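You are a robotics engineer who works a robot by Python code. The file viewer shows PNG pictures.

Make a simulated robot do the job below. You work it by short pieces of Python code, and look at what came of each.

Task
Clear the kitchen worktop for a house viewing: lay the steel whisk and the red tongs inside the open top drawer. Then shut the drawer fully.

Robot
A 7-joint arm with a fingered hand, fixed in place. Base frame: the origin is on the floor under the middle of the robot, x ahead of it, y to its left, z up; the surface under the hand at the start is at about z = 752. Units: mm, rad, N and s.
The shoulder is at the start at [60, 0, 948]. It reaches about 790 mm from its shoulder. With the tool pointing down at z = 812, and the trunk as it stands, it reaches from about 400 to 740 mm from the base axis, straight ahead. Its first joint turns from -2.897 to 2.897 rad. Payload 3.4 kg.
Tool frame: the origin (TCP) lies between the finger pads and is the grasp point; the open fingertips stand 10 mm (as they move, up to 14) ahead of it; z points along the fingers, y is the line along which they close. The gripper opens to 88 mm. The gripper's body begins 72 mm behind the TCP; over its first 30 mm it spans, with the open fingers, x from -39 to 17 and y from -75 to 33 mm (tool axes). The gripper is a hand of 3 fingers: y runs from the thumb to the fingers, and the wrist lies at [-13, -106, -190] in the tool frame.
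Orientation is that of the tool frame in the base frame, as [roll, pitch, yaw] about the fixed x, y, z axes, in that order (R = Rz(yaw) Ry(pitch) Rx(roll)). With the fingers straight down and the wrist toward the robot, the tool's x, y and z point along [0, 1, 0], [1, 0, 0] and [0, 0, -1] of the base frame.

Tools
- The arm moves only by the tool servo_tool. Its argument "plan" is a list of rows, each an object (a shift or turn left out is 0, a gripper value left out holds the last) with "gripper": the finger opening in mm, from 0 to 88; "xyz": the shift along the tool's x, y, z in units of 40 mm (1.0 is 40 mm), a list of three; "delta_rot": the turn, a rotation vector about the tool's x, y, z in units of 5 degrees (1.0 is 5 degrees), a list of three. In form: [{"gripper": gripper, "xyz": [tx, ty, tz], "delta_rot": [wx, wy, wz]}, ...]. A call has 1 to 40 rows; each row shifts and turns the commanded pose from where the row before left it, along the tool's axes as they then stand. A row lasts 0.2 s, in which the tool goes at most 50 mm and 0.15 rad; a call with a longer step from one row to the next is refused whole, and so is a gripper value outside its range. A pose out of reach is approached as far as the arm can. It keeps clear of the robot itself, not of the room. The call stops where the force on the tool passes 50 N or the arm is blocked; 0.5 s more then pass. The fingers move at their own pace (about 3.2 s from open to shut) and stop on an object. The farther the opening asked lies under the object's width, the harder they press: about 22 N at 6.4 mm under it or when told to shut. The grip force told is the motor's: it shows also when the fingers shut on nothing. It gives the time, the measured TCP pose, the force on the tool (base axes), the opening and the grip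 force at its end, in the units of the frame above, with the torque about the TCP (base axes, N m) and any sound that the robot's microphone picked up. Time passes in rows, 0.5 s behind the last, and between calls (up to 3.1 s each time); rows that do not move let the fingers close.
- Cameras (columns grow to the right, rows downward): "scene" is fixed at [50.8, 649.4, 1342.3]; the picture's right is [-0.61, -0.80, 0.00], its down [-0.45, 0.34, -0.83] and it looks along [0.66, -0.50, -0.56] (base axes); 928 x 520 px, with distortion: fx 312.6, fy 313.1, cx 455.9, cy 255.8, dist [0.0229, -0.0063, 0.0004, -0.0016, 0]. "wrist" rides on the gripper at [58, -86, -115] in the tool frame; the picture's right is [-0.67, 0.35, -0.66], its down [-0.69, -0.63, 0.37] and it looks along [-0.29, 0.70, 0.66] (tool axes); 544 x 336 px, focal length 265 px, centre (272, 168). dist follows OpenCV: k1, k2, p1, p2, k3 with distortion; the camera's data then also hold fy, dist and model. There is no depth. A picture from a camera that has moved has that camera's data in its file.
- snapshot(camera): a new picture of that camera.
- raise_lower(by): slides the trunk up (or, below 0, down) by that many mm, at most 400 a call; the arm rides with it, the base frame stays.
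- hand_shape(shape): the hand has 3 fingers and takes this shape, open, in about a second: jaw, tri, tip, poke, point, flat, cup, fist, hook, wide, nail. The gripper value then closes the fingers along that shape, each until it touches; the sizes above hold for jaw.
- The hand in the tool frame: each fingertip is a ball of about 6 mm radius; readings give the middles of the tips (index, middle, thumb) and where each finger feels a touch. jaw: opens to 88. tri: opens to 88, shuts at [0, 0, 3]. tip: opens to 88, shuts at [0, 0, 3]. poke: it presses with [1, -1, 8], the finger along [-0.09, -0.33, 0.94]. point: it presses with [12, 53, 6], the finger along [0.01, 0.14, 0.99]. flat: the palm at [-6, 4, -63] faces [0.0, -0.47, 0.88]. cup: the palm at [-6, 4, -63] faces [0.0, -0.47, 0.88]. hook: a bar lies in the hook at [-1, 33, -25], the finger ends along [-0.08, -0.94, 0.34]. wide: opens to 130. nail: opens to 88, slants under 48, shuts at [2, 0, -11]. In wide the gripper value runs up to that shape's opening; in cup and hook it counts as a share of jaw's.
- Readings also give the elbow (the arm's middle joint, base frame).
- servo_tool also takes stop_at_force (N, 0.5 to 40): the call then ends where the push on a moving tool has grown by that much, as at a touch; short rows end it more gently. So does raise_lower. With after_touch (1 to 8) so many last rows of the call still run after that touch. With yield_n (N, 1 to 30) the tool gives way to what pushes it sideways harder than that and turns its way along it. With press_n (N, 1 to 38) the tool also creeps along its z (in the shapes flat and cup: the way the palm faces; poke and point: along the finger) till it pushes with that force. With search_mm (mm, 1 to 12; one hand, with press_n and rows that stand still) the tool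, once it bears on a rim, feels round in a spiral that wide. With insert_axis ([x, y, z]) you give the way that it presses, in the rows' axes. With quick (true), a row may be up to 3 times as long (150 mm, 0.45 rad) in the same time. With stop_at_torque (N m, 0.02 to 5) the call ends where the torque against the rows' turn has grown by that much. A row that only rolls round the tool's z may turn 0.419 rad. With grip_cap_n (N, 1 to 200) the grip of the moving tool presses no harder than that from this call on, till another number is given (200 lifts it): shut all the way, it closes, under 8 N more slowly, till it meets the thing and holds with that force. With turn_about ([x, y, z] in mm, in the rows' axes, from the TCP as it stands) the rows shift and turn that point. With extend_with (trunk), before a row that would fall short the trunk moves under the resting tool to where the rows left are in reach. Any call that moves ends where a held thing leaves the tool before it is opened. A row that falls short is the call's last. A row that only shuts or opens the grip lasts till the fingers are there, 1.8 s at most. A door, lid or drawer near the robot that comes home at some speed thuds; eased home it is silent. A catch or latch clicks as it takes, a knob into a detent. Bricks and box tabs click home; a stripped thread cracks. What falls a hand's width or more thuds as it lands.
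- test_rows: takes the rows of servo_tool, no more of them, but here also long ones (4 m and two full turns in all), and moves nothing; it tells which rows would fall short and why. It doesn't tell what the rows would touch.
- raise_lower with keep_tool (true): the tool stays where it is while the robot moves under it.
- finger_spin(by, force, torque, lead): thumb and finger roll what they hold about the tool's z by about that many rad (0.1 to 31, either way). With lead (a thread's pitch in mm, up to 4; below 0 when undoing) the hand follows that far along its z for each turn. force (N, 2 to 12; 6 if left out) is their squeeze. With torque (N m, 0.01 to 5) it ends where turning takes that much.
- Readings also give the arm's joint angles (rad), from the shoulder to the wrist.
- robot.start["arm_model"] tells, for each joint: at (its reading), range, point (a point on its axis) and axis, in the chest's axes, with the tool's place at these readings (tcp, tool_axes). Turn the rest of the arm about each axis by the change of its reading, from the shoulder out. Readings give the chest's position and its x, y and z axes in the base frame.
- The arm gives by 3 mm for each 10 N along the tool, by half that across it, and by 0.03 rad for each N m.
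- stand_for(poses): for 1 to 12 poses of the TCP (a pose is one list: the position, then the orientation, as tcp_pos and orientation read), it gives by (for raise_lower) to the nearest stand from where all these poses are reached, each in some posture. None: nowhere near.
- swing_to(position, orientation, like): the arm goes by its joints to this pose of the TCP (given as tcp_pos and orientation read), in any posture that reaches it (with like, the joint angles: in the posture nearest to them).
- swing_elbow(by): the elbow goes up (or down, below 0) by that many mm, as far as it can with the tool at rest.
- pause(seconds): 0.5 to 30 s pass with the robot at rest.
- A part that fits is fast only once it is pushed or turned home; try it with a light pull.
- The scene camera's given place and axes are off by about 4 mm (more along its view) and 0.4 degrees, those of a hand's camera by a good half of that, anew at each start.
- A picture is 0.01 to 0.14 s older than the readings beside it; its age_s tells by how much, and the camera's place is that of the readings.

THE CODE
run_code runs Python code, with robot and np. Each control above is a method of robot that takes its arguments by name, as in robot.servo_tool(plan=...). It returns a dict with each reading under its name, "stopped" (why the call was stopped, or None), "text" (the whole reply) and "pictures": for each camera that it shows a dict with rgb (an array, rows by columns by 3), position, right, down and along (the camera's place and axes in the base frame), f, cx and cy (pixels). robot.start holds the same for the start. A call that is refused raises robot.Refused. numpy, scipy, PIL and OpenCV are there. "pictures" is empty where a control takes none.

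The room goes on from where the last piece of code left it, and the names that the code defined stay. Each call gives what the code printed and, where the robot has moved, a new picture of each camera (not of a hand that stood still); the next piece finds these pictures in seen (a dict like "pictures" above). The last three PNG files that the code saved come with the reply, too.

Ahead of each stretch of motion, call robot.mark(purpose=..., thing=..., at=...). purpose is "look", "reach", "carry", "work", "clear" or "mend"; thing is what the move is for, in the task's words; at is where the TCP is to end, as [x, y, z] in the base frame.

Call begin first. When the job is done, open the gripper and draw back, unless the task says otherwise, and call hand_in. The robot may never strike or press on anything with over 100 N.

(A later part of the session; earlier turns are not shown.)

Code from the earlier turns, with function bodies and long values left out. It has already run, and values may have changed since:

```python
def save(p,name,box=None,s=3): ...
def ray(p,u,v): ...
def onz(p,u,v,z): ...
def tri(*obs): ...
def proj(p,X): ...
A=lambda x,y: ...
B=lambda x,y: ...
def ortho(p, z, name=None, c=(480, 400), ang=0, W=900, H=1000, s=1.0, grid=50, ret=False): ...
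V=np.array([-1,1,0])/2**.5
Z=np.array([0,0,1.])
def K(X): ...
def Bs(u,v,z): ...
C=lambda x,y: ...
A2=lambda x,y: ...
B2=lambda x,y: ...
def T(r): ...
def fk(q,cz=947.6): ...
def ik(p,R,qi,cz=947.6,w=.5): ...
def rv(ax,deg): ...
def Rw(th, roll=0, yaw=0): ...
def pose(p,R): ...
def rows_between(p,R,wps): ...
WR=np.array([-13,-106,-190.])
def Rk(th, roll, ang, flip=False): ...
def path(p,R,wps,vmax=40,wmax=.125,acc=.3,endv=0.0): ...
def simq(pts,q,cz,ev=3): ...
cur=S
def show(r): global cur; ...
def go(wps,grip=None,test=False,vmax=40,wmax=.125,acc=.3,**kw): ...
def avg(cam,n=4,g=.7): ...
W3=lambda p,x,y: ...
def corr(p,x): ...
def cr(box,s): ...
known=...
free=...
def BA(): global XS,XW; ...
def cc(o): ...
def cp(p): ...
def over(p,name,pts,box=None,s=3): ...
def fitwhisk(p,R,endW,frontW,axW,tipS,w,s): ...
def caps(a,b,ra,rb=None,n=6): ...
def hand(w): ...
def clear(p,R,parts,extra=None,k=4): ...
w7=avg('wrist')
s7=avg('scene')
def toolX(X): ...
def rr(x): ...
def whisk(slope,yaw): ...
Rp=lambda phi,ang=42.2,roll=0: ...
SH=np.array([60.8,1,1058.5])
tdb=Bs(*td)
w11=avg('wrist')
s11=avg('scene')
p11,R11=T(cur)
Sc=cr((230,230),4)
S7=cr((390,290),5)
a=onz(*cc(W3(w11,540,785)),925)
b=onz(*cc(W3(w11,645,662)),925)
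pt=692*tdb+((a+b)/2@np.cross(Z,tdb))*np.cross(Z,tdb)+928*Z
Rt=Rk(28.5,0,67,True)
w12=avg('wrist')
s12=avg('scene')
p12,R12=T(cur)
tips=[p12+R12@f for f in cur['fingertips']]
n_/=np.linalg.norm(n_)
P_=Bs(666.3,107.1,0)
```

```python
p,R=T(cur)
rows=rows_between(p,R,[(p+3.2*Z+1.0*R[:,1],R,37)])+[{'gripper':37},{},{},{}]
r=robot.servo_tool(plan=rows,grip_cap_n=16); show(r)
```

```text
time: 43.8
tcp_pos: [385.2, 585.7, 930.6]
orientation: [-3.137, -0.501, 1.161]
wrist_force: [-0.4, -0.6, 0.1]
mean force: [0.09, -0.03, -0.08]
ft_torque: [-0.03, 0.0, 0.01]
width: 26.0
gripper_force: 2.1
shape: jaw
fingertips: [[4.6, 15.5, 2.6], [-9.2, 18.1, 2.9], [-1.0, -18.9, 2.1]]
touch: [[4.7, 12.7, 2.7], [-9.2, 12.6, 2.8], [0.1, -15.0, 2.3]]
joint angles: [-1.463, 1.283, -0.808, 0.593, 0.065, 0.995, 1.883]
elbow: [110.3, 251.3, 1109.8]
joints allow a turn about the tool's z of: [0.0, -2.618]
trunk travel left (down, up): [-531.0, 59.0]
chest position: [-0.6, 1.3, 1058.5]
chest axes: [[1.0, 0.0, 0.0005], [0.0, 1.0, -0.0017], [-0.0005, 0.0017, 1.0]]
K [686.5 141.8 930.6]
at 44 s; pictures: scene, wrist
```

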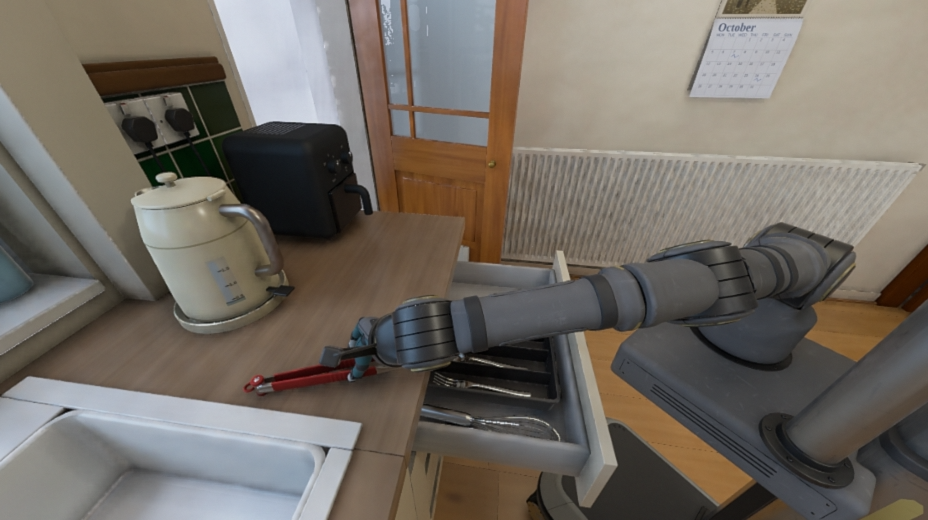

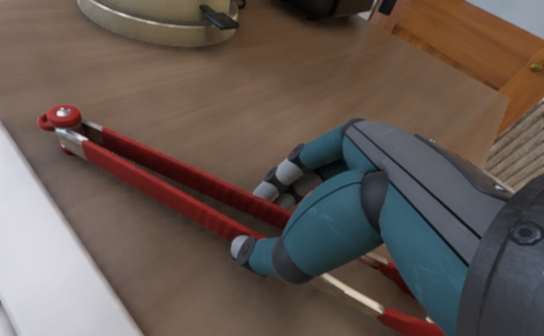

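```python
r=robot.servo_tool(plan=[{'gripper':4},{},{}],grip_cap_n=16); show(r)
w13=avg('wrist'); save(w13,'a.png',None,3)
```

```text
time: 45.3
tcp_pos: [385.2, 585.7, 930.7]
orientation: [-3.137, -0.501, 1.161]
wrist_force: [0.9, 0.3, -0.6]
mean force: [0.02, -0.1, -0.14]
ft_torque: [0.02, -0.01, 0.0]
width: 10.6
gripper_force: 11.1
shape: jaw
fingertips: [[3.4, 8.4, 3.2], [-10.0, 9.3, 3.3], [-0.5, -11.0, 1.7]]
touch: [[4.5, 4.8, 3.5], [-9.9, 4.9, 3.2], [-0.3, -7.3, 2.2]]
joint angles: [-1.463, 1.281, -0.808, 0.593, 0.065, 0.995, 1.883]
elbow: [110.3, 251.3, 1109.8]
joints allow a turn about the tool's z of: [0.0, -2.618]
trunk travel left (down, up): [-531.0, 59.0]
chest position: [-0.6, 1.3, 1058.5]
chest axes: [[1.0, 0.0, 0.0005], [0.0, 1.0, -0.0017], [-0.0005, 0.0017, 1.0]]
K [686.5 141.8 930.7]
at 45 s; pictures: scene, wrist, a.png
```

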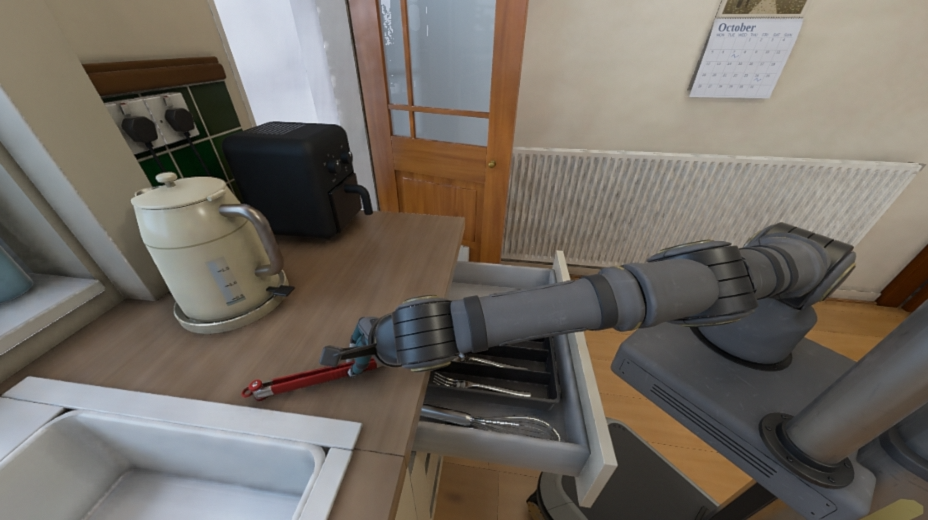

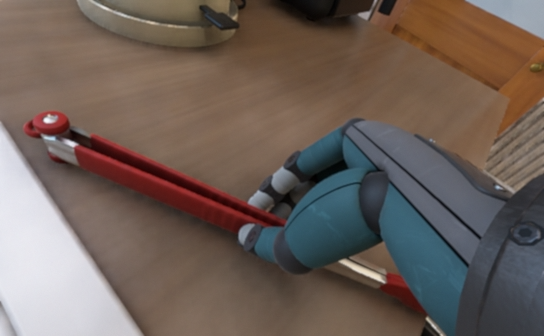

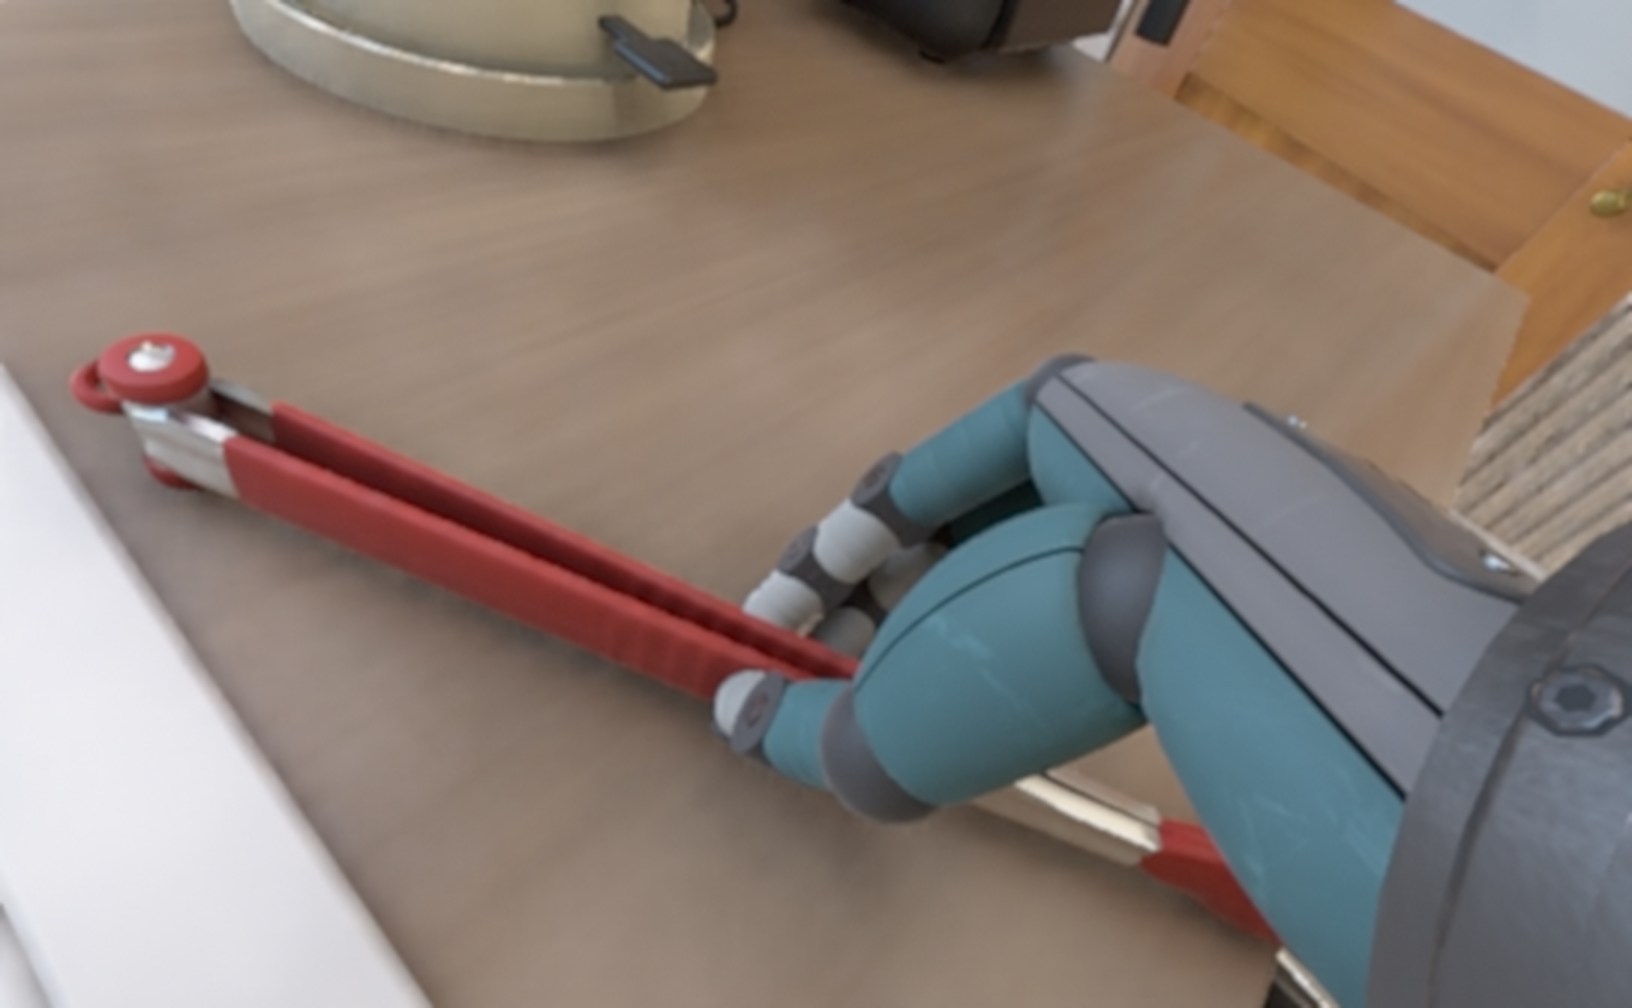

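```python
p13,R13=T(cur)
hx=onz(*cc(W3(w13,151,356)),941.4); print('hinge',K(hx),R13.T@(hx-15*Z-p13))
robot.mark(purpose='carry',thing='red tongs',at=list(map(float,Bs(475,-228,772))))
r=go([(p13+Bs(-4,-3,25),R13),(p13+Bs(-25,-45,68),rv(Z,-3)@R13)],grip=0,vmax=22)
w14=avg('wrist'); save(w14,'a.png',None,3)
```

```text
hinge [805.1 196.5 941.4] [112.2953287   -7.14904772  66.42914503]
9 rows: every row is in reach
fingertips at the last pose, as now bent (base frame): [[409.0, 538.0, 998.0], [405.0, 526.0, 991.0], [391.0, 543.0, 997.0]]
time: 47.6
tcp_pos: [399.3, 538.1, 999.2]
orientation: [-3.137, -0.497, 1.111]
wrist_force: [-0.2, -0.6, -1.2]
ft_torque: [0.01, -0.01, 0.03]
width: 7.6
gripper_force: 16.4
shape: jaw
fingertips: [[5.3, 7.5, 2.6], [-8.6, 8.0, 3.4], [-0.5, -11.0, 1.7]]
touch: [[6.3, 4.1, 3.0], [-7.9, 3.8, 3.1], [1.0, -8.1, 1.7]]
joint angles: [-1.567, 1.011, -0.853, 0.939, 0.023, 0.942, 1.805]
elbow: [83.0, 232.5, 1178.3]
joints allow a turn about the tool's z of: [0.175, -2.967]
trunk travel left (down, up): [-531.0, 59.0]
chest position: [-0.6, 1.2, 1058.5]
chest axes: [[1.0, 0.0, 0.0005], [0.0, 1.0, -0.0017], [-0.0005, 0.0017, 1.0]]
K [662.8  98.1 999.2]
at 48 s; pictures: scene, wrist, a.png
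```

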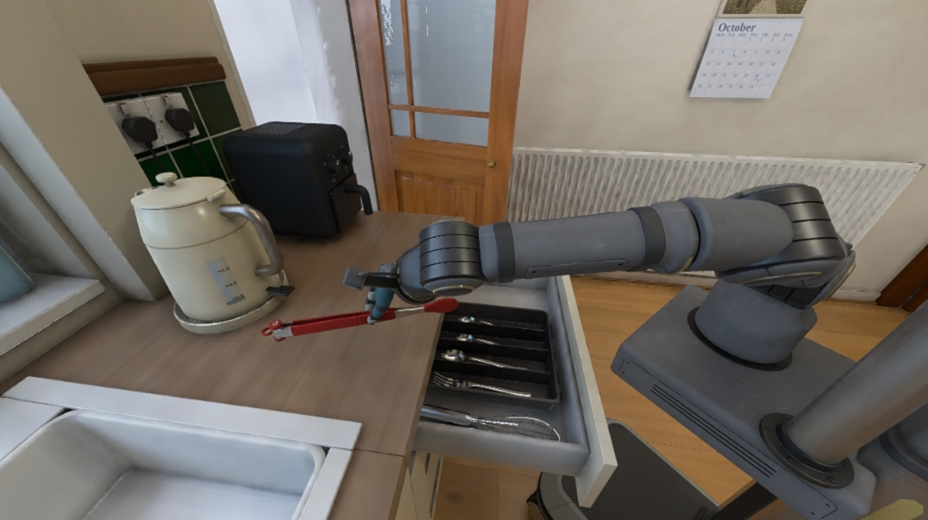

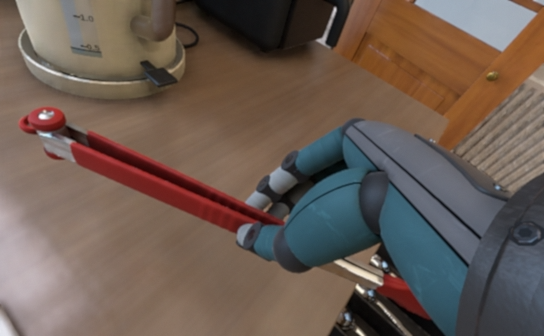

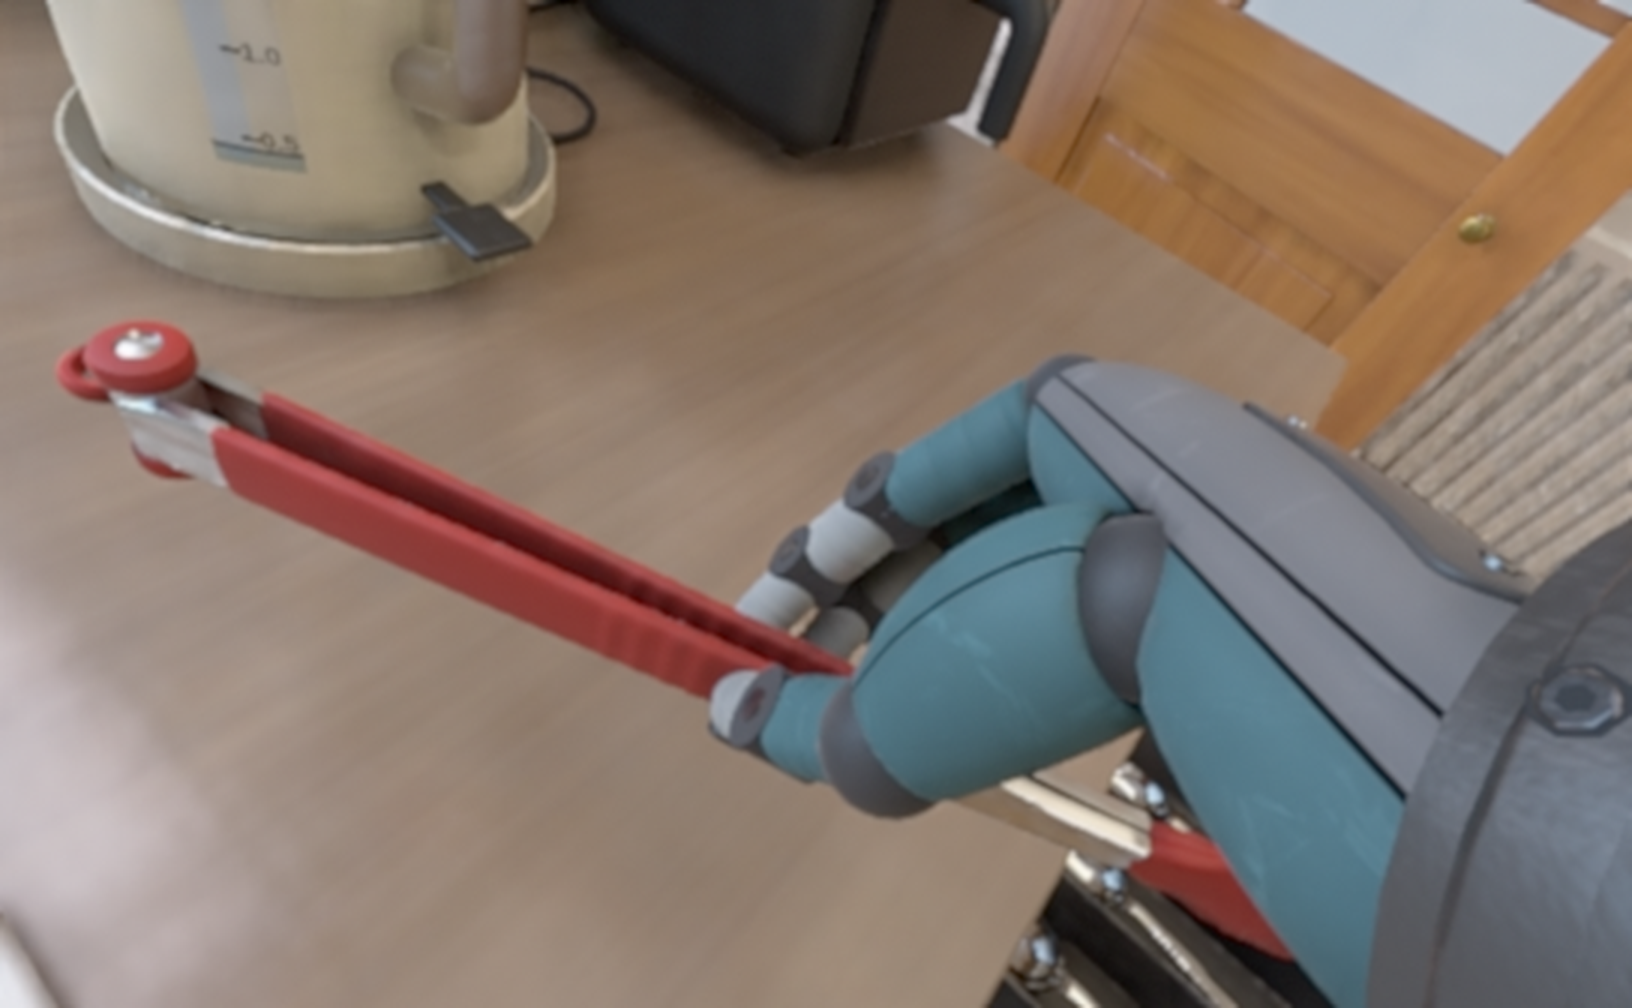

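```python
s14=avg('scene'); p14,R14=T(cur)
h=tri(cc(W3(w14,138,344)),cc((s14,275.5,324.5))); print(h,R14.T@(h[0]-15*Z-p14))
nk=tri(cc(W3(w14,1146,852)),cc((s14,423.5,307.5))); print(nk,R14.T@(nk[0]-p14))
hand0=hand
def hand(w):
    H=hand0(w); H['fing']=np.vstack([H['fing'],[-10,32.7+.24*w,-27,8]]); H['thumb']=np.vstack([H['thumb'],[1,-16-.39*w,-11,7]]); return H
Td=np.array([112.5,-7,64]); Td/=np.linalg.norm(Td); To=np.array([0,-2,3.])
TH={'tongs':np.array(caps(To-112*Td,To-85*Td,15,14,3)+caps(To-70*Td,To+115*Td,10,10,12)),'hinge':np.array(caps(To+128*Td,To+138*Td,16,13,2))}
PT_={**hand(10),**TH}
Rq=lambda phi,ang=45: Rk(29-phi,0,ang,True)
wd=[(Bs(540,-70,1000),Rq(4,53)),(Bs(415,-205,960),Rq(16,46)),(Bs(412,-227,905),Rq(21))]
we=[(Bs(445,-227,858),Rq(20)),(Bs(474,-227,820),Rq(12)),(Bs(478,-227,792),Rq(3))]
for w in go(wd,test=True,vmax=36): print(K(w[0]),clear(w[0],w[1],PT_,None,3))
print()
for w in path(*wd[-1],we,vmax=18,wmax=.07): print(K(w[0]),clear(w[0],w[1],PT_,None,5))
```

```text
(array([ 449.8,  657.5, 1011.1]), [1.7, 1.7]) [112.27519456  -7.4344278   64.46107329]
(array([366.9, 469. , 996.4]), [0.3, 0.3]) [-68.40530291   1.4733798  -33.92570832]
17 rows: every row is in reach
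fingertips at the last pose, as now bent (base frame): [[463.0, 129.0, 903.0], [454.0, 119.0, 901.0], [446.0, 138.0, 903.0]]
[659.4  92.8 999.3] [(68, 'hinge', 'top'), (74, 'tongs', 'top'), (76, 'fing', 'top')]
[650.3  78.9 999.4] [(68, 'hinge', 'top'), (74, 'tongs', 'top'), (76, 'fing', 'top')]
[635.3  56.6 999.6] [(67, 'hinge', 'top'), (74, 'tongs', 'top'), (77, 'fing', 'top')]
[615.4  28.3 999.8] [(67, 'hinge', 'top'), (73, 'tongs', 'top'), (77, 'fing', 'top')]
[ 5.948e+02 -1.000e-01  9.999e+02] [(65, 'hinge', 'top'), (72, 'tongs', 'top'), (77, 'fing', 'top')]
[ 573.5  -28.  1000. ] [(64, 'hinge', 'top'), (71, 'tongs', 'top'), (78, 'fing', 'top')]
[ 551.8  -55.6 1000. ] [(62, 'hinge', 'top'), (69, 'tongs', 'top'), (85, 'fing', 'top')]
[529.2 -82.4 999.7] [(60, 'hinge', 'top'), (67, 'tongs', 'top'), (94, 'fing', 'top')]
[ 504.5 -107.2  997.2] [(54, 'hinge', 'top'), (61, 'tongs', 'top'), (92, 'hinge', 'rail')]
[ 479.1 -131.   992.6] [(45, 'hinge', 'top'), (53, 'tongs', 'top'), (83, 'hinge', 'rail')]
[ 454.1 -154.6  986. ] [(34, 'hinge', 'top'), (44, 'tongs', 'top'), (74, 'hinge', 'rail')]
[ 430.7 -178.9  976.3] [(23, 'hinge', 'top'), (44, 'tongs', 'top'), (65, 'hinge', 'rail')]
[ 415.3 -203.6  961.2] [(22, 'hinge', 'top'), (48, 'tongs', 'top'), (57, 'hinge', 'rail')]
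[ 413.  -216.8  939.1] [(25, 'hinge', 'top'), (46, 'hinge', 'rail'), (50, 'tongs', 'top')]
[ 412.2 -222.6  921. ] [(27, 'hinge', 'top'), (45, 'hinge', 'rail'), (52, 'tongs', 'top')]
[ 412.  -225.8  909.6] [(30, 'hinge', 'top'), (46, 'hinge', 'rail'), (53, 'tongs', 'top')]
[ 412. -227.  905.] [(32, 'hinge', 'top'), (46, 'hinge', 'rail'), (53, 'tongs', 'top')]

[ 413.5 -227.   902.7] [(31, 'hinge', 'top'), (45, 'hinge', 'rail'), (52, 'tongs', 'top'), (53, 'tongs', 'panel'), (60, 'hinge', 'Rwall')]
[ 417.7 -227.   896.6] [(31, 'hinge', 'top'), (41, 'hinge', 'rail'), (48, 'tongs', 'panel'), (50, 'tongs', 'top'), (58, 'hinge', 'Rwall')]
[ 424.5 -227.   886.7] [(32, 'hinge', 'top'), (35, 'hinge', 'rail'), (41, 'tongs', 'panel'), (47, 'tongs', 'top'), (55, 'hinge', 'spoon')]
[ 433.7 -227.   873.6] [(31, 'hinge', 'rail'), (31, 'tongs', 'panel'), (36, 'hinge', 'top'), (43, 'hinge', 'spoon'), (46, 'tongs', 'top')]
[ 443.4 -227.   860.2] [(22, 'tongs', 'panel'), (32, 'hinge', 'spoon'), (33, 'hinge', 'rail'), (36, 'hinge', 'spoonhead'), (43, 'hinge', 'top')]
[ 454.  -227.   847.4] [(19, 'tongs', 'panel'), (21, 'hinge', 'spoonhead'), (23, 'hinge', 'spoon'), (33, 'tongs', 'spoon'), (34, 'hinge', 'rail')]
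[ 465.1 -227.   835. ] [(12, 'hinge', 'spoonhead'), (18, 'hinge', 'spoon'), (25, 'tongs', 'panel'), (27, 'tongs', 'spoon'), (29, 'tongs', 'spoonhead')]
[ 473.5 -227.   821.6] [(6, 'hinge', 'spoonhead'), (14, 'hinge', 'spoon'), (18, 'tongs', 'spoonhead'), (22, 'tongs', 'fwall'), (22, 'tongs', 'spoon')]
[ 476.1 -227.   809.7] [(1, 'hinge', 'spoonhead'), (10, 'hinge', 'spoon'), (12, 'tongs', 'spoonhead'), (18, 'tongs', 'spoon'), (20, 'fing', 'Rwall')]
[ 477.4 -227.   801.7] [(-1, 'hinge', 'spoonhead'), (8, 'tongs', 'spoonhead'), (9, 'hinge', 'spoon'), (17, 'tongs', 'spoon'), (20, 'fing', 'Rwall')]
[ 477.9 -227.   796.3] [(-2, 'hinge', 'spoonhead'), (7, 'tongs', 'spoonhead'), (8, 'hinge', 'spoon'), (16, 'tongs', 'spoon'), (20, 'fing', 'Rwall')]
[ 478.  -227.   793.2] [(-3, 'hinge', 'spoonhead'), (6, 'tongs', 'spoonhead'), (8, 'hinge', 'spoon'), (15, 'tongs', 'spoon'), (20, 'fing', 'Rwall')]
[ 478. -227.  792.] [(-3, 'hinge', 'spoonhead'), (5, 'tongs', 'spoonhead'), (8, 'hinge', 'spoon'), (15, 'tongs', 'spoon'), (20, 'fing', 'Rwall')]
at 48 s; pictures: scene, wrist
```

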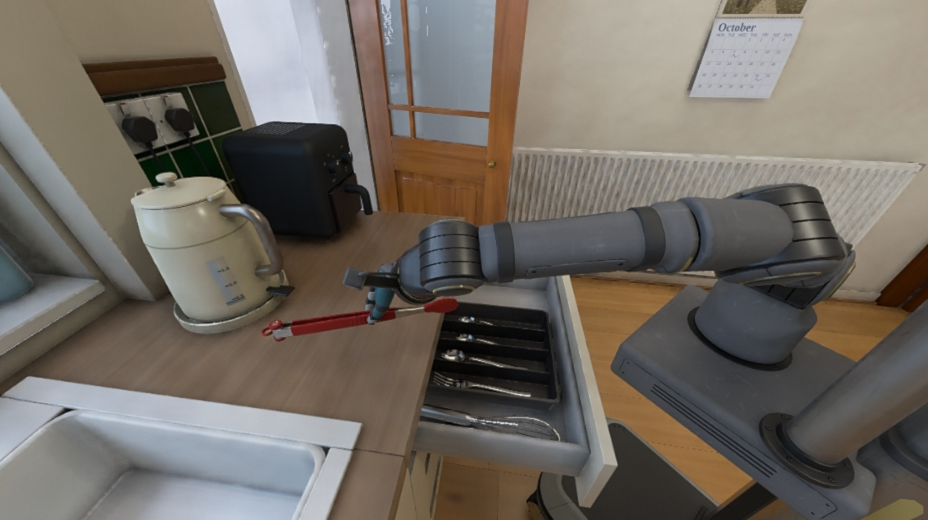

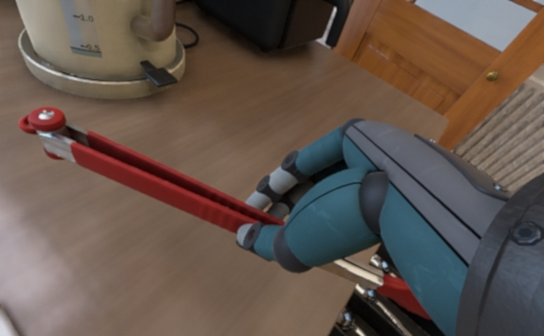

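```python
wd=[(Bs(540,-70,1002),Rq(3,53)),(Bs(413,-205,963),Rq(15,45)),(Bs(412,-229,903),Rq(20,43))]
r=go(wd,vmax=34)
w15=avg('wrist'); s15=avg('scene'); p15,R15=T(cur)
edges=[Bs(u,-287,826) for u in range(340,700,30)]+[Bs(u,-287,751) for u in range(340,760,30)]+[Bs(u,-190,762) for u in range(395,700,30)]
over(w15,'a.png',edges); over(s15,'b.png',[],(430,170,680,370),6)
```

```text
18 rows: every row is in reach
fingertips at the last pose, as now bent (base frame): [[464.0, 128.0, 901.0], [455.0, 117.0, 899.0], [448.0, 137.0, 901.0]]
time: 51.7
tcp_pos: [453.7, 127.8, 902.2]
orientation: [3.132, -0.161, 0.756]
wrist_force: [0.5, 0.5, -0.8]
ft_torque: [0.0, 0.0, 0.0]
width: 7.1
gripper_force: 15.3
shape: jaw
fingertips: [[4.3, 7.7, 2.9], [-9.1, 7.4, 1.6], [1.5, -10.9, 2.3]]
touch: [[5.8, 5.3, 2.7], [-8.8, 3.1, 2.1], [0.1, -7.0, 1.7]]
joint angles: [-1.557, 0.597, -1.14, 2.124, -0.171, 0.461, 1.585]
elbow: [92.2, 155.9, 1263.3]
joints allow a turn about the tool's z of: [2.618, -6.283]
trunk travel left (down, up): [-531.0, 59.0]
chest position: [0.1, 0.7, 1057.5]
chest axes: [[1.0, 0.0, 0.0004], [0.0, 1.0, -0.0011], [-0.0004, 0.0011, 1.0]]
K [ 411.2 -230.4  902.2]
at 52 s; pictures: scene, wrist, a.png, b.png
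```

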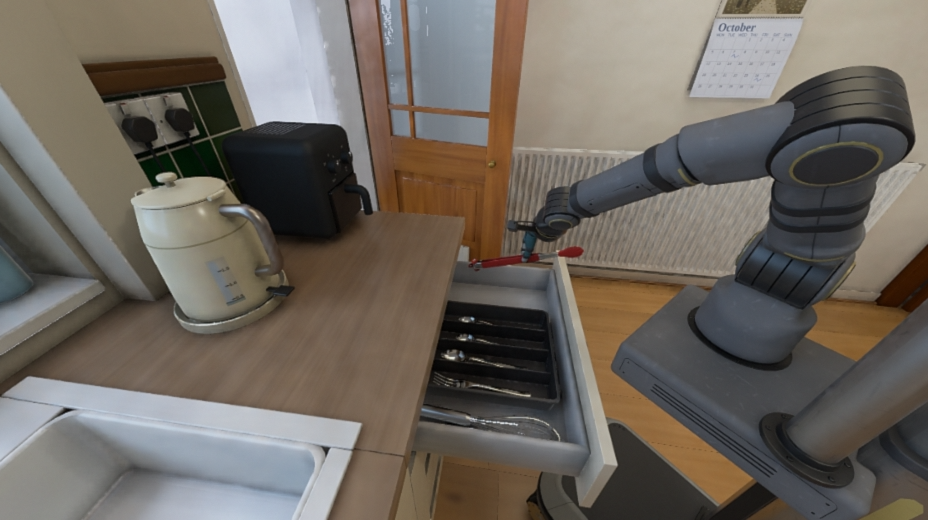

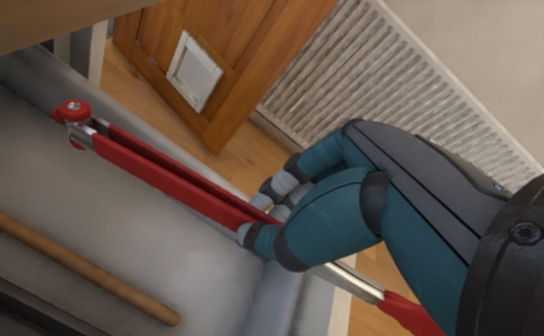

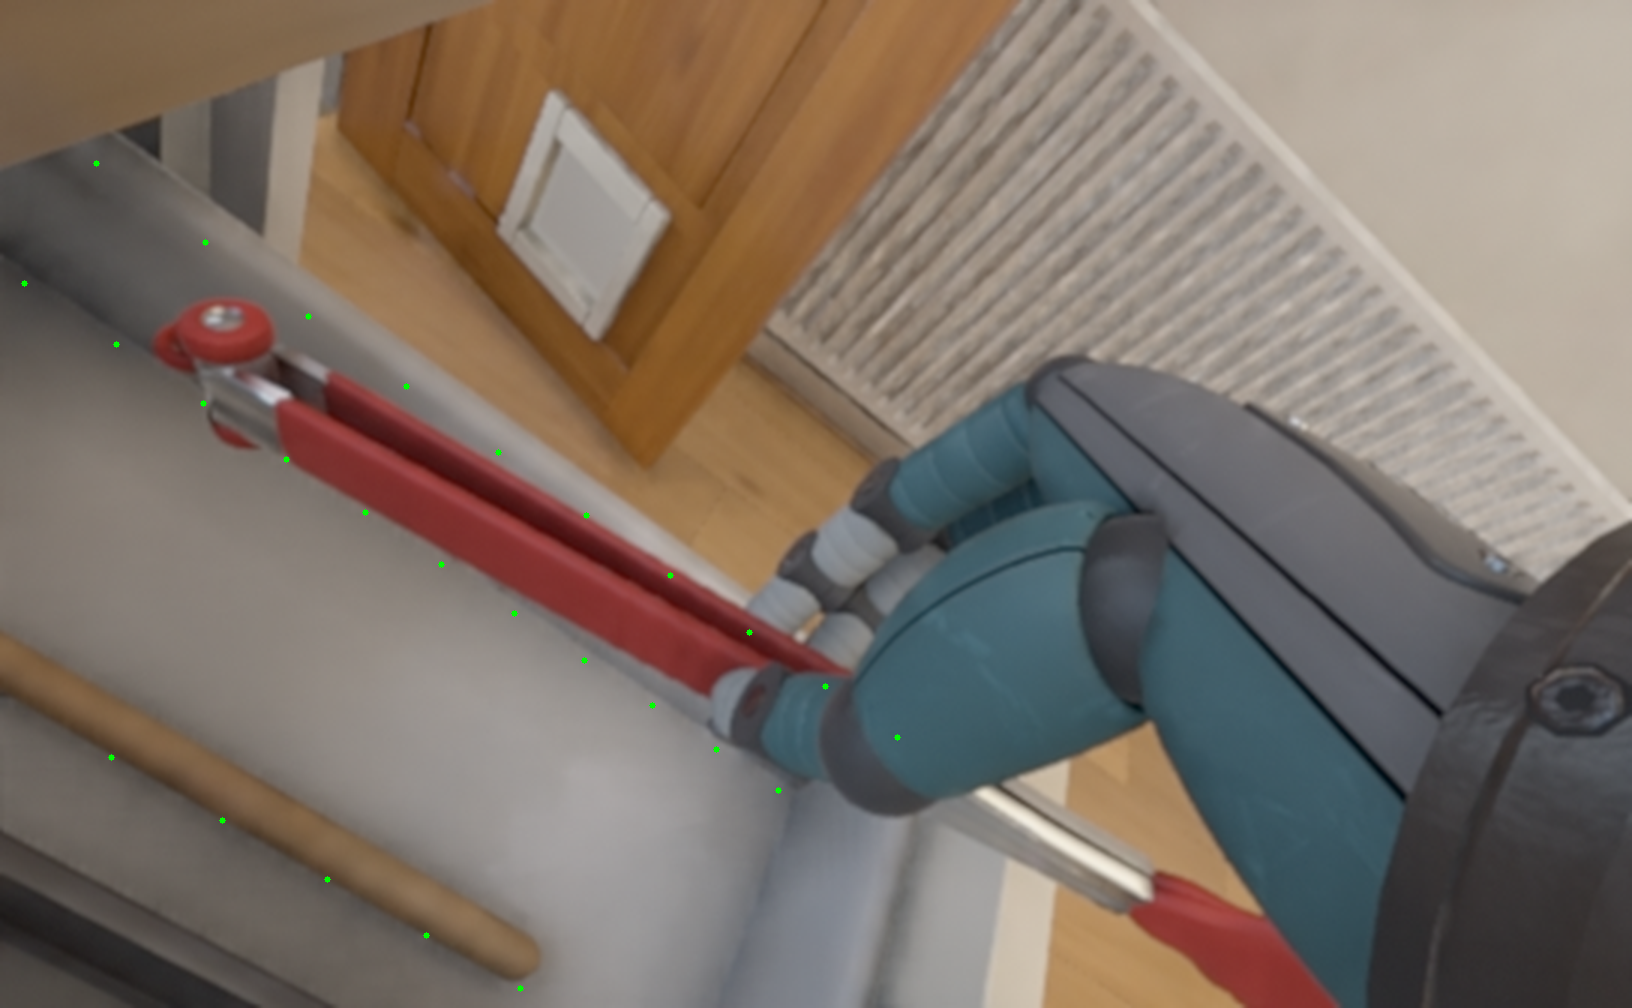

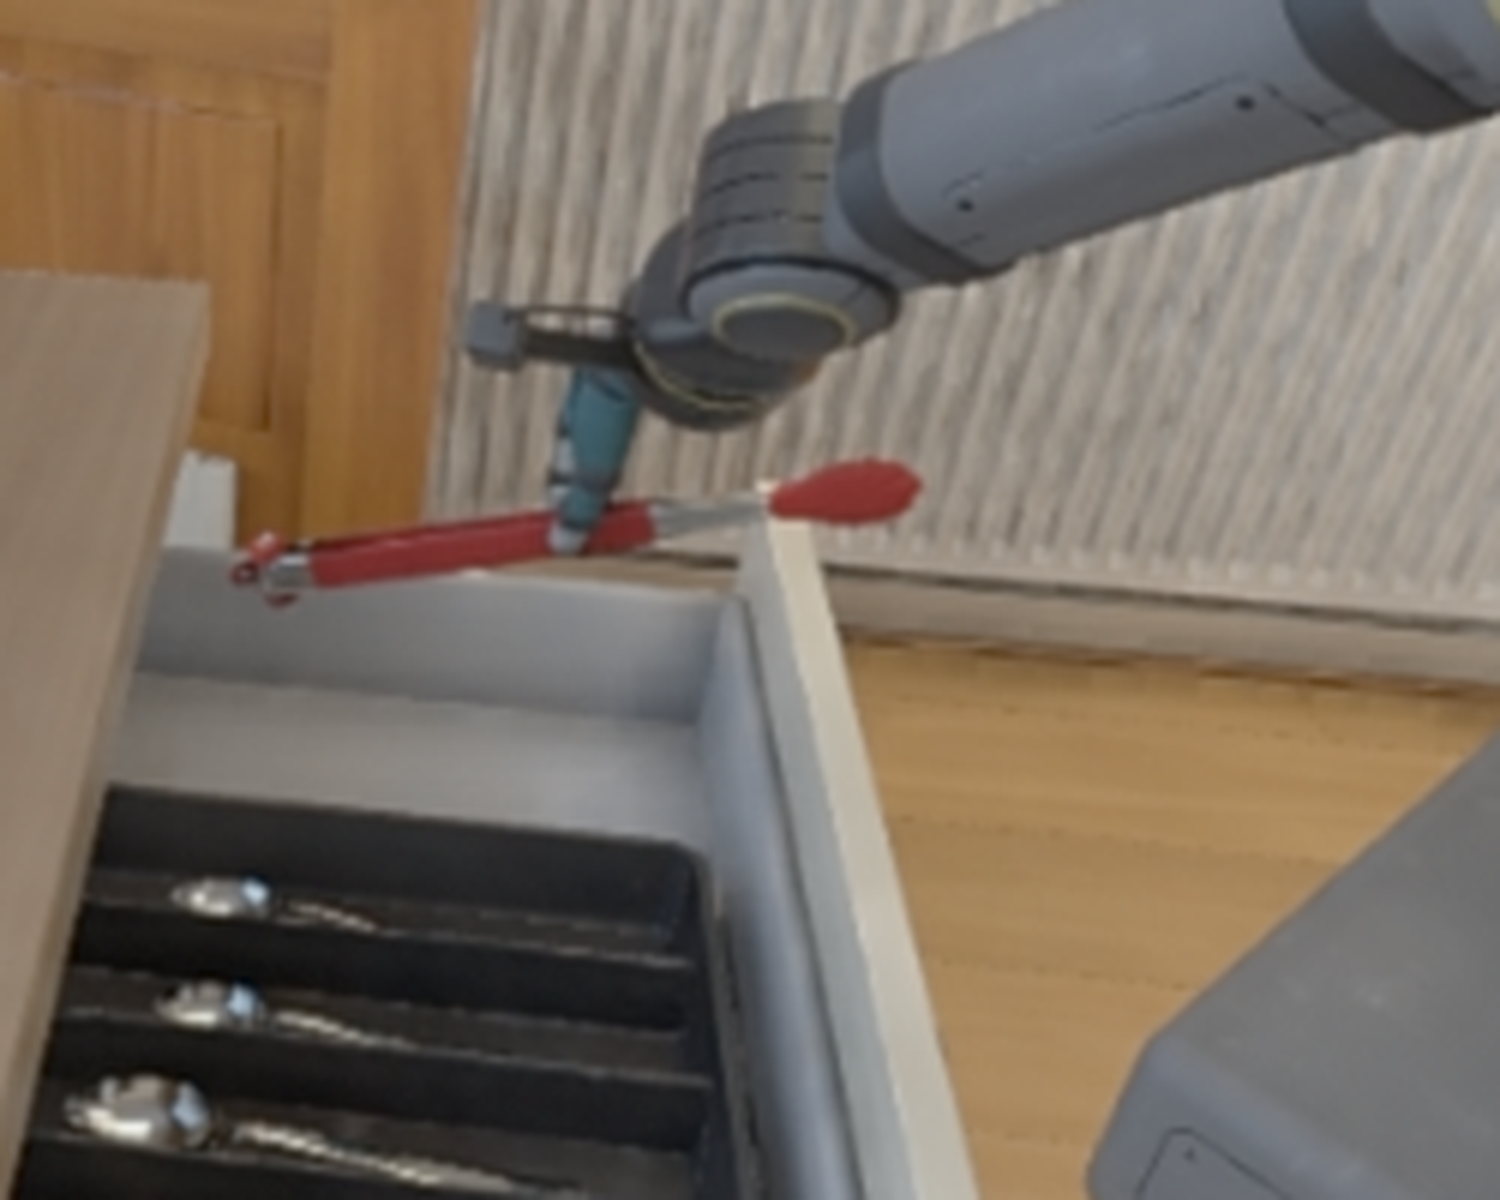

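```python
Sc=cr((430,170),6)
tl=lambda X:(R15.T@(X-p15)).round(1)
h=tri(cc(W3(w15,222,318)),cc(Sc(s15,263,543))); nk=tri(cc(W3(w15,1146,897)),cc(Sc(s15,770,503))); gs=tri(cc(W3(w15,284,424)),cc(Sc(s15,314,570)))
for n,t in (('hinge top',h),('neck',nk),('gs',gs)): print(n,K(t[0]),t[1],tl(t[0]))
for n,px,z in [('spoon end',(515,955),758),('spoon',(10,668),758),('floor wall',(560,625),752),('floor wall',(20,268),752),('floor corner',(790,790),752),('floor front',(725,990),752),('wall top inner',(420,395),826),('tray rim',(150,915),792)]: print(n,K(onz(*cc(W3(w15,*px)),z)))
print(K(onz(*cc(Sc(s15,697,722)),752)),K(tri(cc(Sc(s15,697,722)),cc(W3(w15,790,790)))[0]))
for px in ((922,484),(230,574)):
    o,d=ray(*cc(Sc(s15,*px))); print(K(o+d*(-229-o@V)/(d@V)))
```

```text
hinge top [ 538.6 -245.4  868.7] [0.5, 0.5] [120.8  10.7  53.7]
neck [ 339.5 -222.   925.6] [0.7, 0.7] [-67.2  -6.  -34.7]
gs [ 516.  -235.9  864.3] [0.2, 0.2] [97.5  1.8 54.3]
spoon end [ 400.  -196.8  758. ]
spoon [ 548.1 -196.3  758. ]
floor wall [ 444.5 -292.5  752. ]
floor wall [ 644.2 -289.9  752. ]
floor corner [ 335.8 -289.4  752. ]
floor front [ 331.8 -218.3  752. ]
wall top inner [ 515.6 -287.2  826. ]
tray rim [ 479.3 -164.8  792. ]
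[ 331.7 -295.3  752. ] [ 335.2 -288.1  756.4]
[ 282.9 -229.   936.3]
[ 551.3 -229.   863.1]
at 52 s; pictures: none, as the robot has not moved
```

```python
Rq=lambda phi,ang=45: Rk(28.4-phi,0,ang,True)
we=[(Bs(447,-232,860),Rq(19,46)),(Bs(476,-233,822),Rq(10,48.5)),(Bs(480,-233,787),Rq(0,48.5))]
r=go(we,vmax=18,wmax=.07)
if r and not r['stopped'] and np.linalg.norm(r['wrist_force'])<3:
    p,R=T(cur); r=go([(np.r_[p[:2],772],R)],vmax=4,acc=1,stop_at_force=2.5)
w16=avg('wrist'); s16=avg('scene')
over(w16,'a.png',edges); over(s16,'b.png',[],(430,200,630,370),7)
```

```text
13 rows: every row is in reach
fingertips at the last pose, as now bent (base frame): [[514.0, 174.0, 787.0], [505.0, 166.0, 782.0], [498.0, 184.0, 787.0]]
time: 54.6
tcp_pos: [505.0, 175.7, 787.8]
orientation: [-3.133, -0.491, 0.844]
wrist_force: [-0.2, -0.1, -1.2]
ft_torque: [0.0, -0.01, -0.01]
width: 8.0
gripper_force: 15.8
shape: jaw
fingertips: [[3.7, 7.7, 2.9], [-9.1, 7.4, 1.6], [-1.9, -11.2, 1.9]]
touch: [[5.1, 3.9, 2.3], [-9.8, 3.7, 2.3], [-1.2, -8.7, 2.0]]
joint angles: [-1.267, 0.991, -0.806, 2.04, 0.093, -0.162, 1.7]
elbow: [155.2, 213.7, 1181.4]
joints allow a turn about the tool's z of: [2.967, -4.538]
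trunk travel left (down, up): [-531.0, 59.0]
chest position: [0.3, 0.8, 1057.5]
chest axes: [[1.0, 0.0, 0.0002], [0.0, 1.0, -0.0011], [-0.0002, 0.0011, 1.0]]
K [ 481.3 -232.9  787.8]
6 rows: every row is in reach
fingertips at the last pose, as now bent (base frame): [[514.0, 175.0, 772.0], [505.0, 166.0, 766.0], [496.0, 184.0, 770.0]]
time: 56.2
tcp_pos: [503.8, 176.4, 773.1]
orientation: [-3.133, -0.491, 0.844]
wrist_force: [0.4, -0.1, -1.7]
ft_torque: [0.0, 0.01, 0.0]
width: 7.9
gripper_force: 16.3
shape: jaw
fingertips: [[3.7, 7.7, 2.9], [-9.1, 7.4, 1.6], [-0.1, -12.0, 3.0]]
touch: [[5.4, 3.3, 3.3], [-9.0, 3.5, 1.5], [-0.2, -7.7, 1.8]]
joint angles: [-1.257, 1.044, -0.784, 2.018, 0.117, -0.183, 1.71]
elbow: [156.9, 215.9, 1169.7]
joints allow a turn about the tool's z of: [2.967, -4.363]
trunk travel left (down, up): [-531.0, 59.0]
chest position: [0.2, 0.8, 1057.5]
chest axes: [[1.0, 0.0, 0.0002], [0.0, 1.0, -0.0012], [-0.0002, 0.0012, 1.0]]
K [ 481.  -231.5  773.1]
at 56 s; pictures: scene, wrist, a.png, b.png
```

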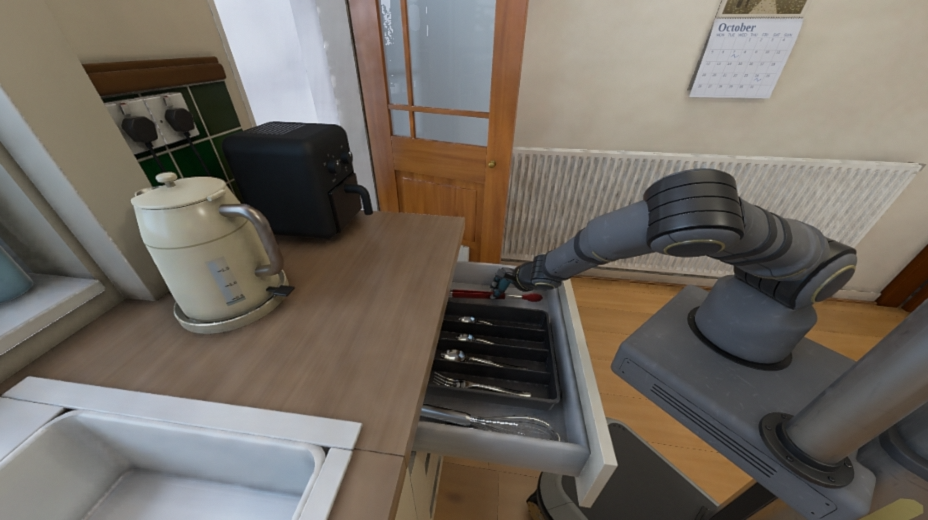

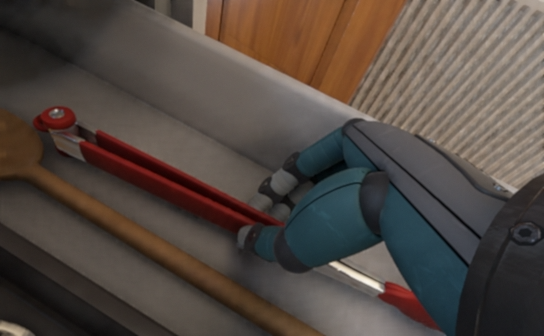

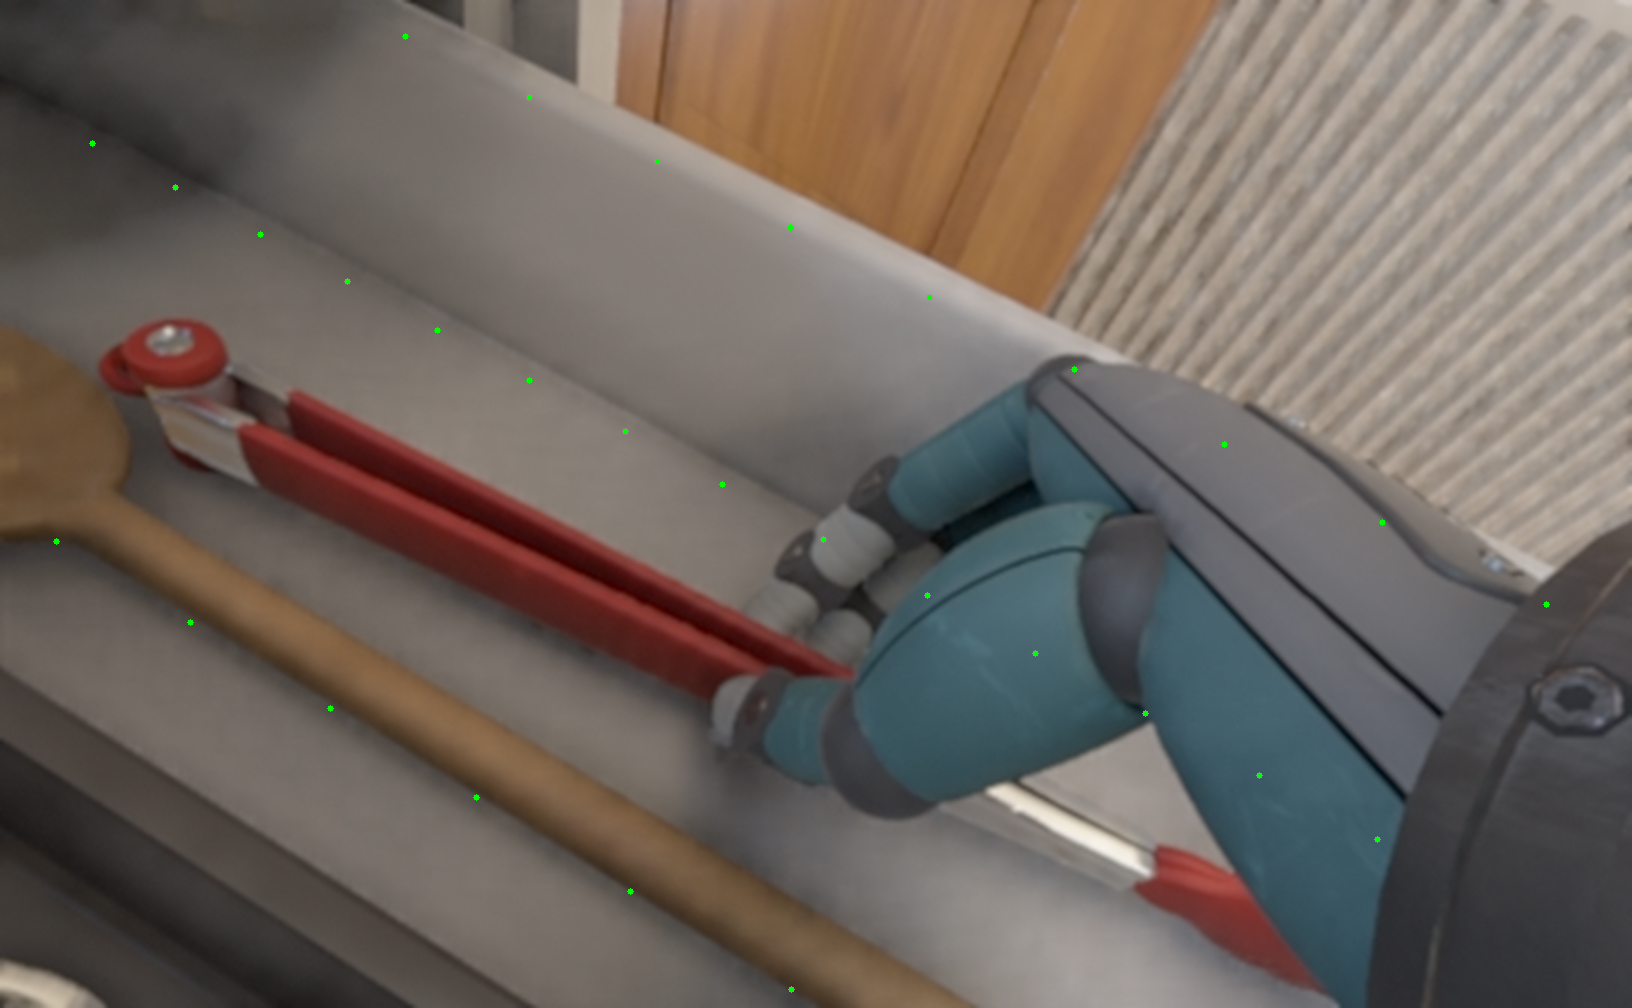

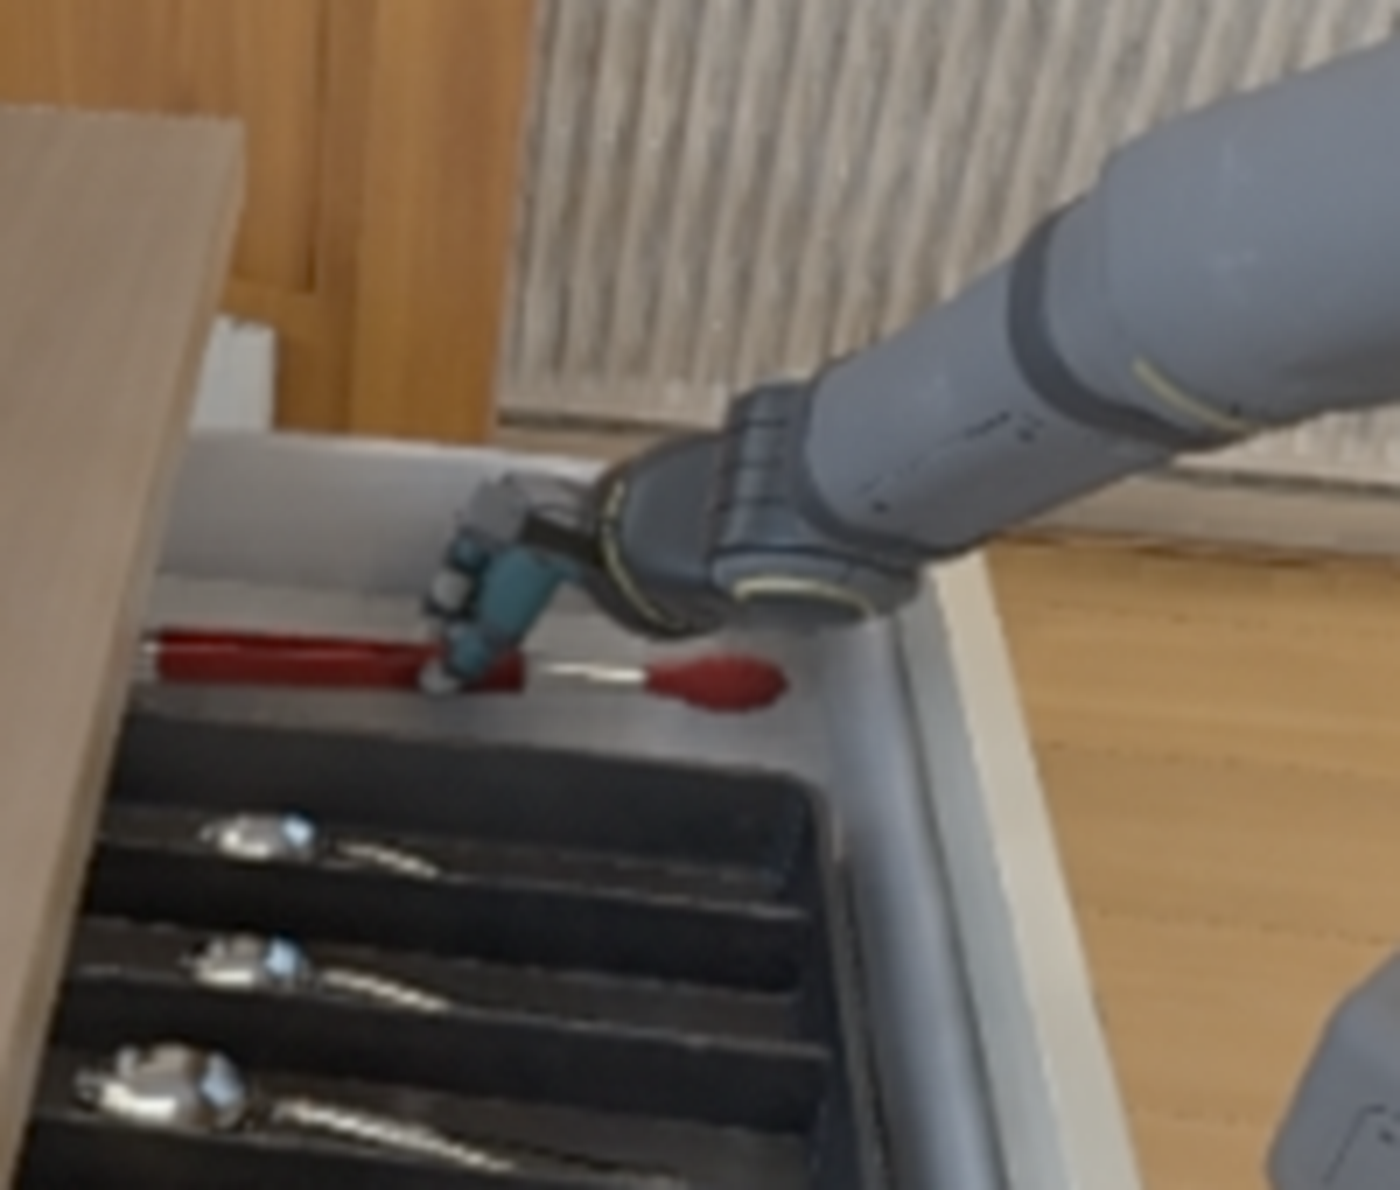

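```python
robot.mark(purpose='clear',thing='red tongs',at=list(map(float,cur['tcp_pos'])))
r=robot.servo_tool(plan=[{'gripper':55},{}]); show(r)
w17=avg('wrist'); s17=avg('scene')
over(w17,'a.png',[]); over(s17,'b.png',[],(430,200,630,370),7)
```

```text
time: 58.2
tcp_pos: [503.2, 175.7, 773.5]
orientation: [-3.131, -0.491, 0.843]
wrist_force: [-1.0, 1.9, 1.9]
mean force: [-0.71, 1.02, 0.01]
ft_torque: [0.0, 0.0, -0.04]
width: 55.6
gripper_force: 0.1
shape: jaw
fingertips: [[4.6, 34.3, 3.4], [-8.6, 35.7, 2.5], [0.2, -34.9, 2.3]]
touch: [-, [-10.7, 56.4, -31.7], [-4.0, -38.3, 8.9]]
joint angles: [-1.258, 1.04, -0.784, 2.019, 0.117, -0.183, 1.71]
elbow: [156.9, 220.0, 1167.5]
joints allow a turn about the tool's z of: [2.967, -4.363]
trunk travel left (down, up): [-531.0, 59.0]
chest position: [-0.2, 1.0, 1057.5]
chest axes: [[1.0, 0.0, 0.0006], [0.0, 1.0, -0.0013], [-0.0006, 0.0013, 1.0]]
K [ 480.1 -231.6  773.5]
at 58 s; pictures: scene, wrist, a.png, b.png
```

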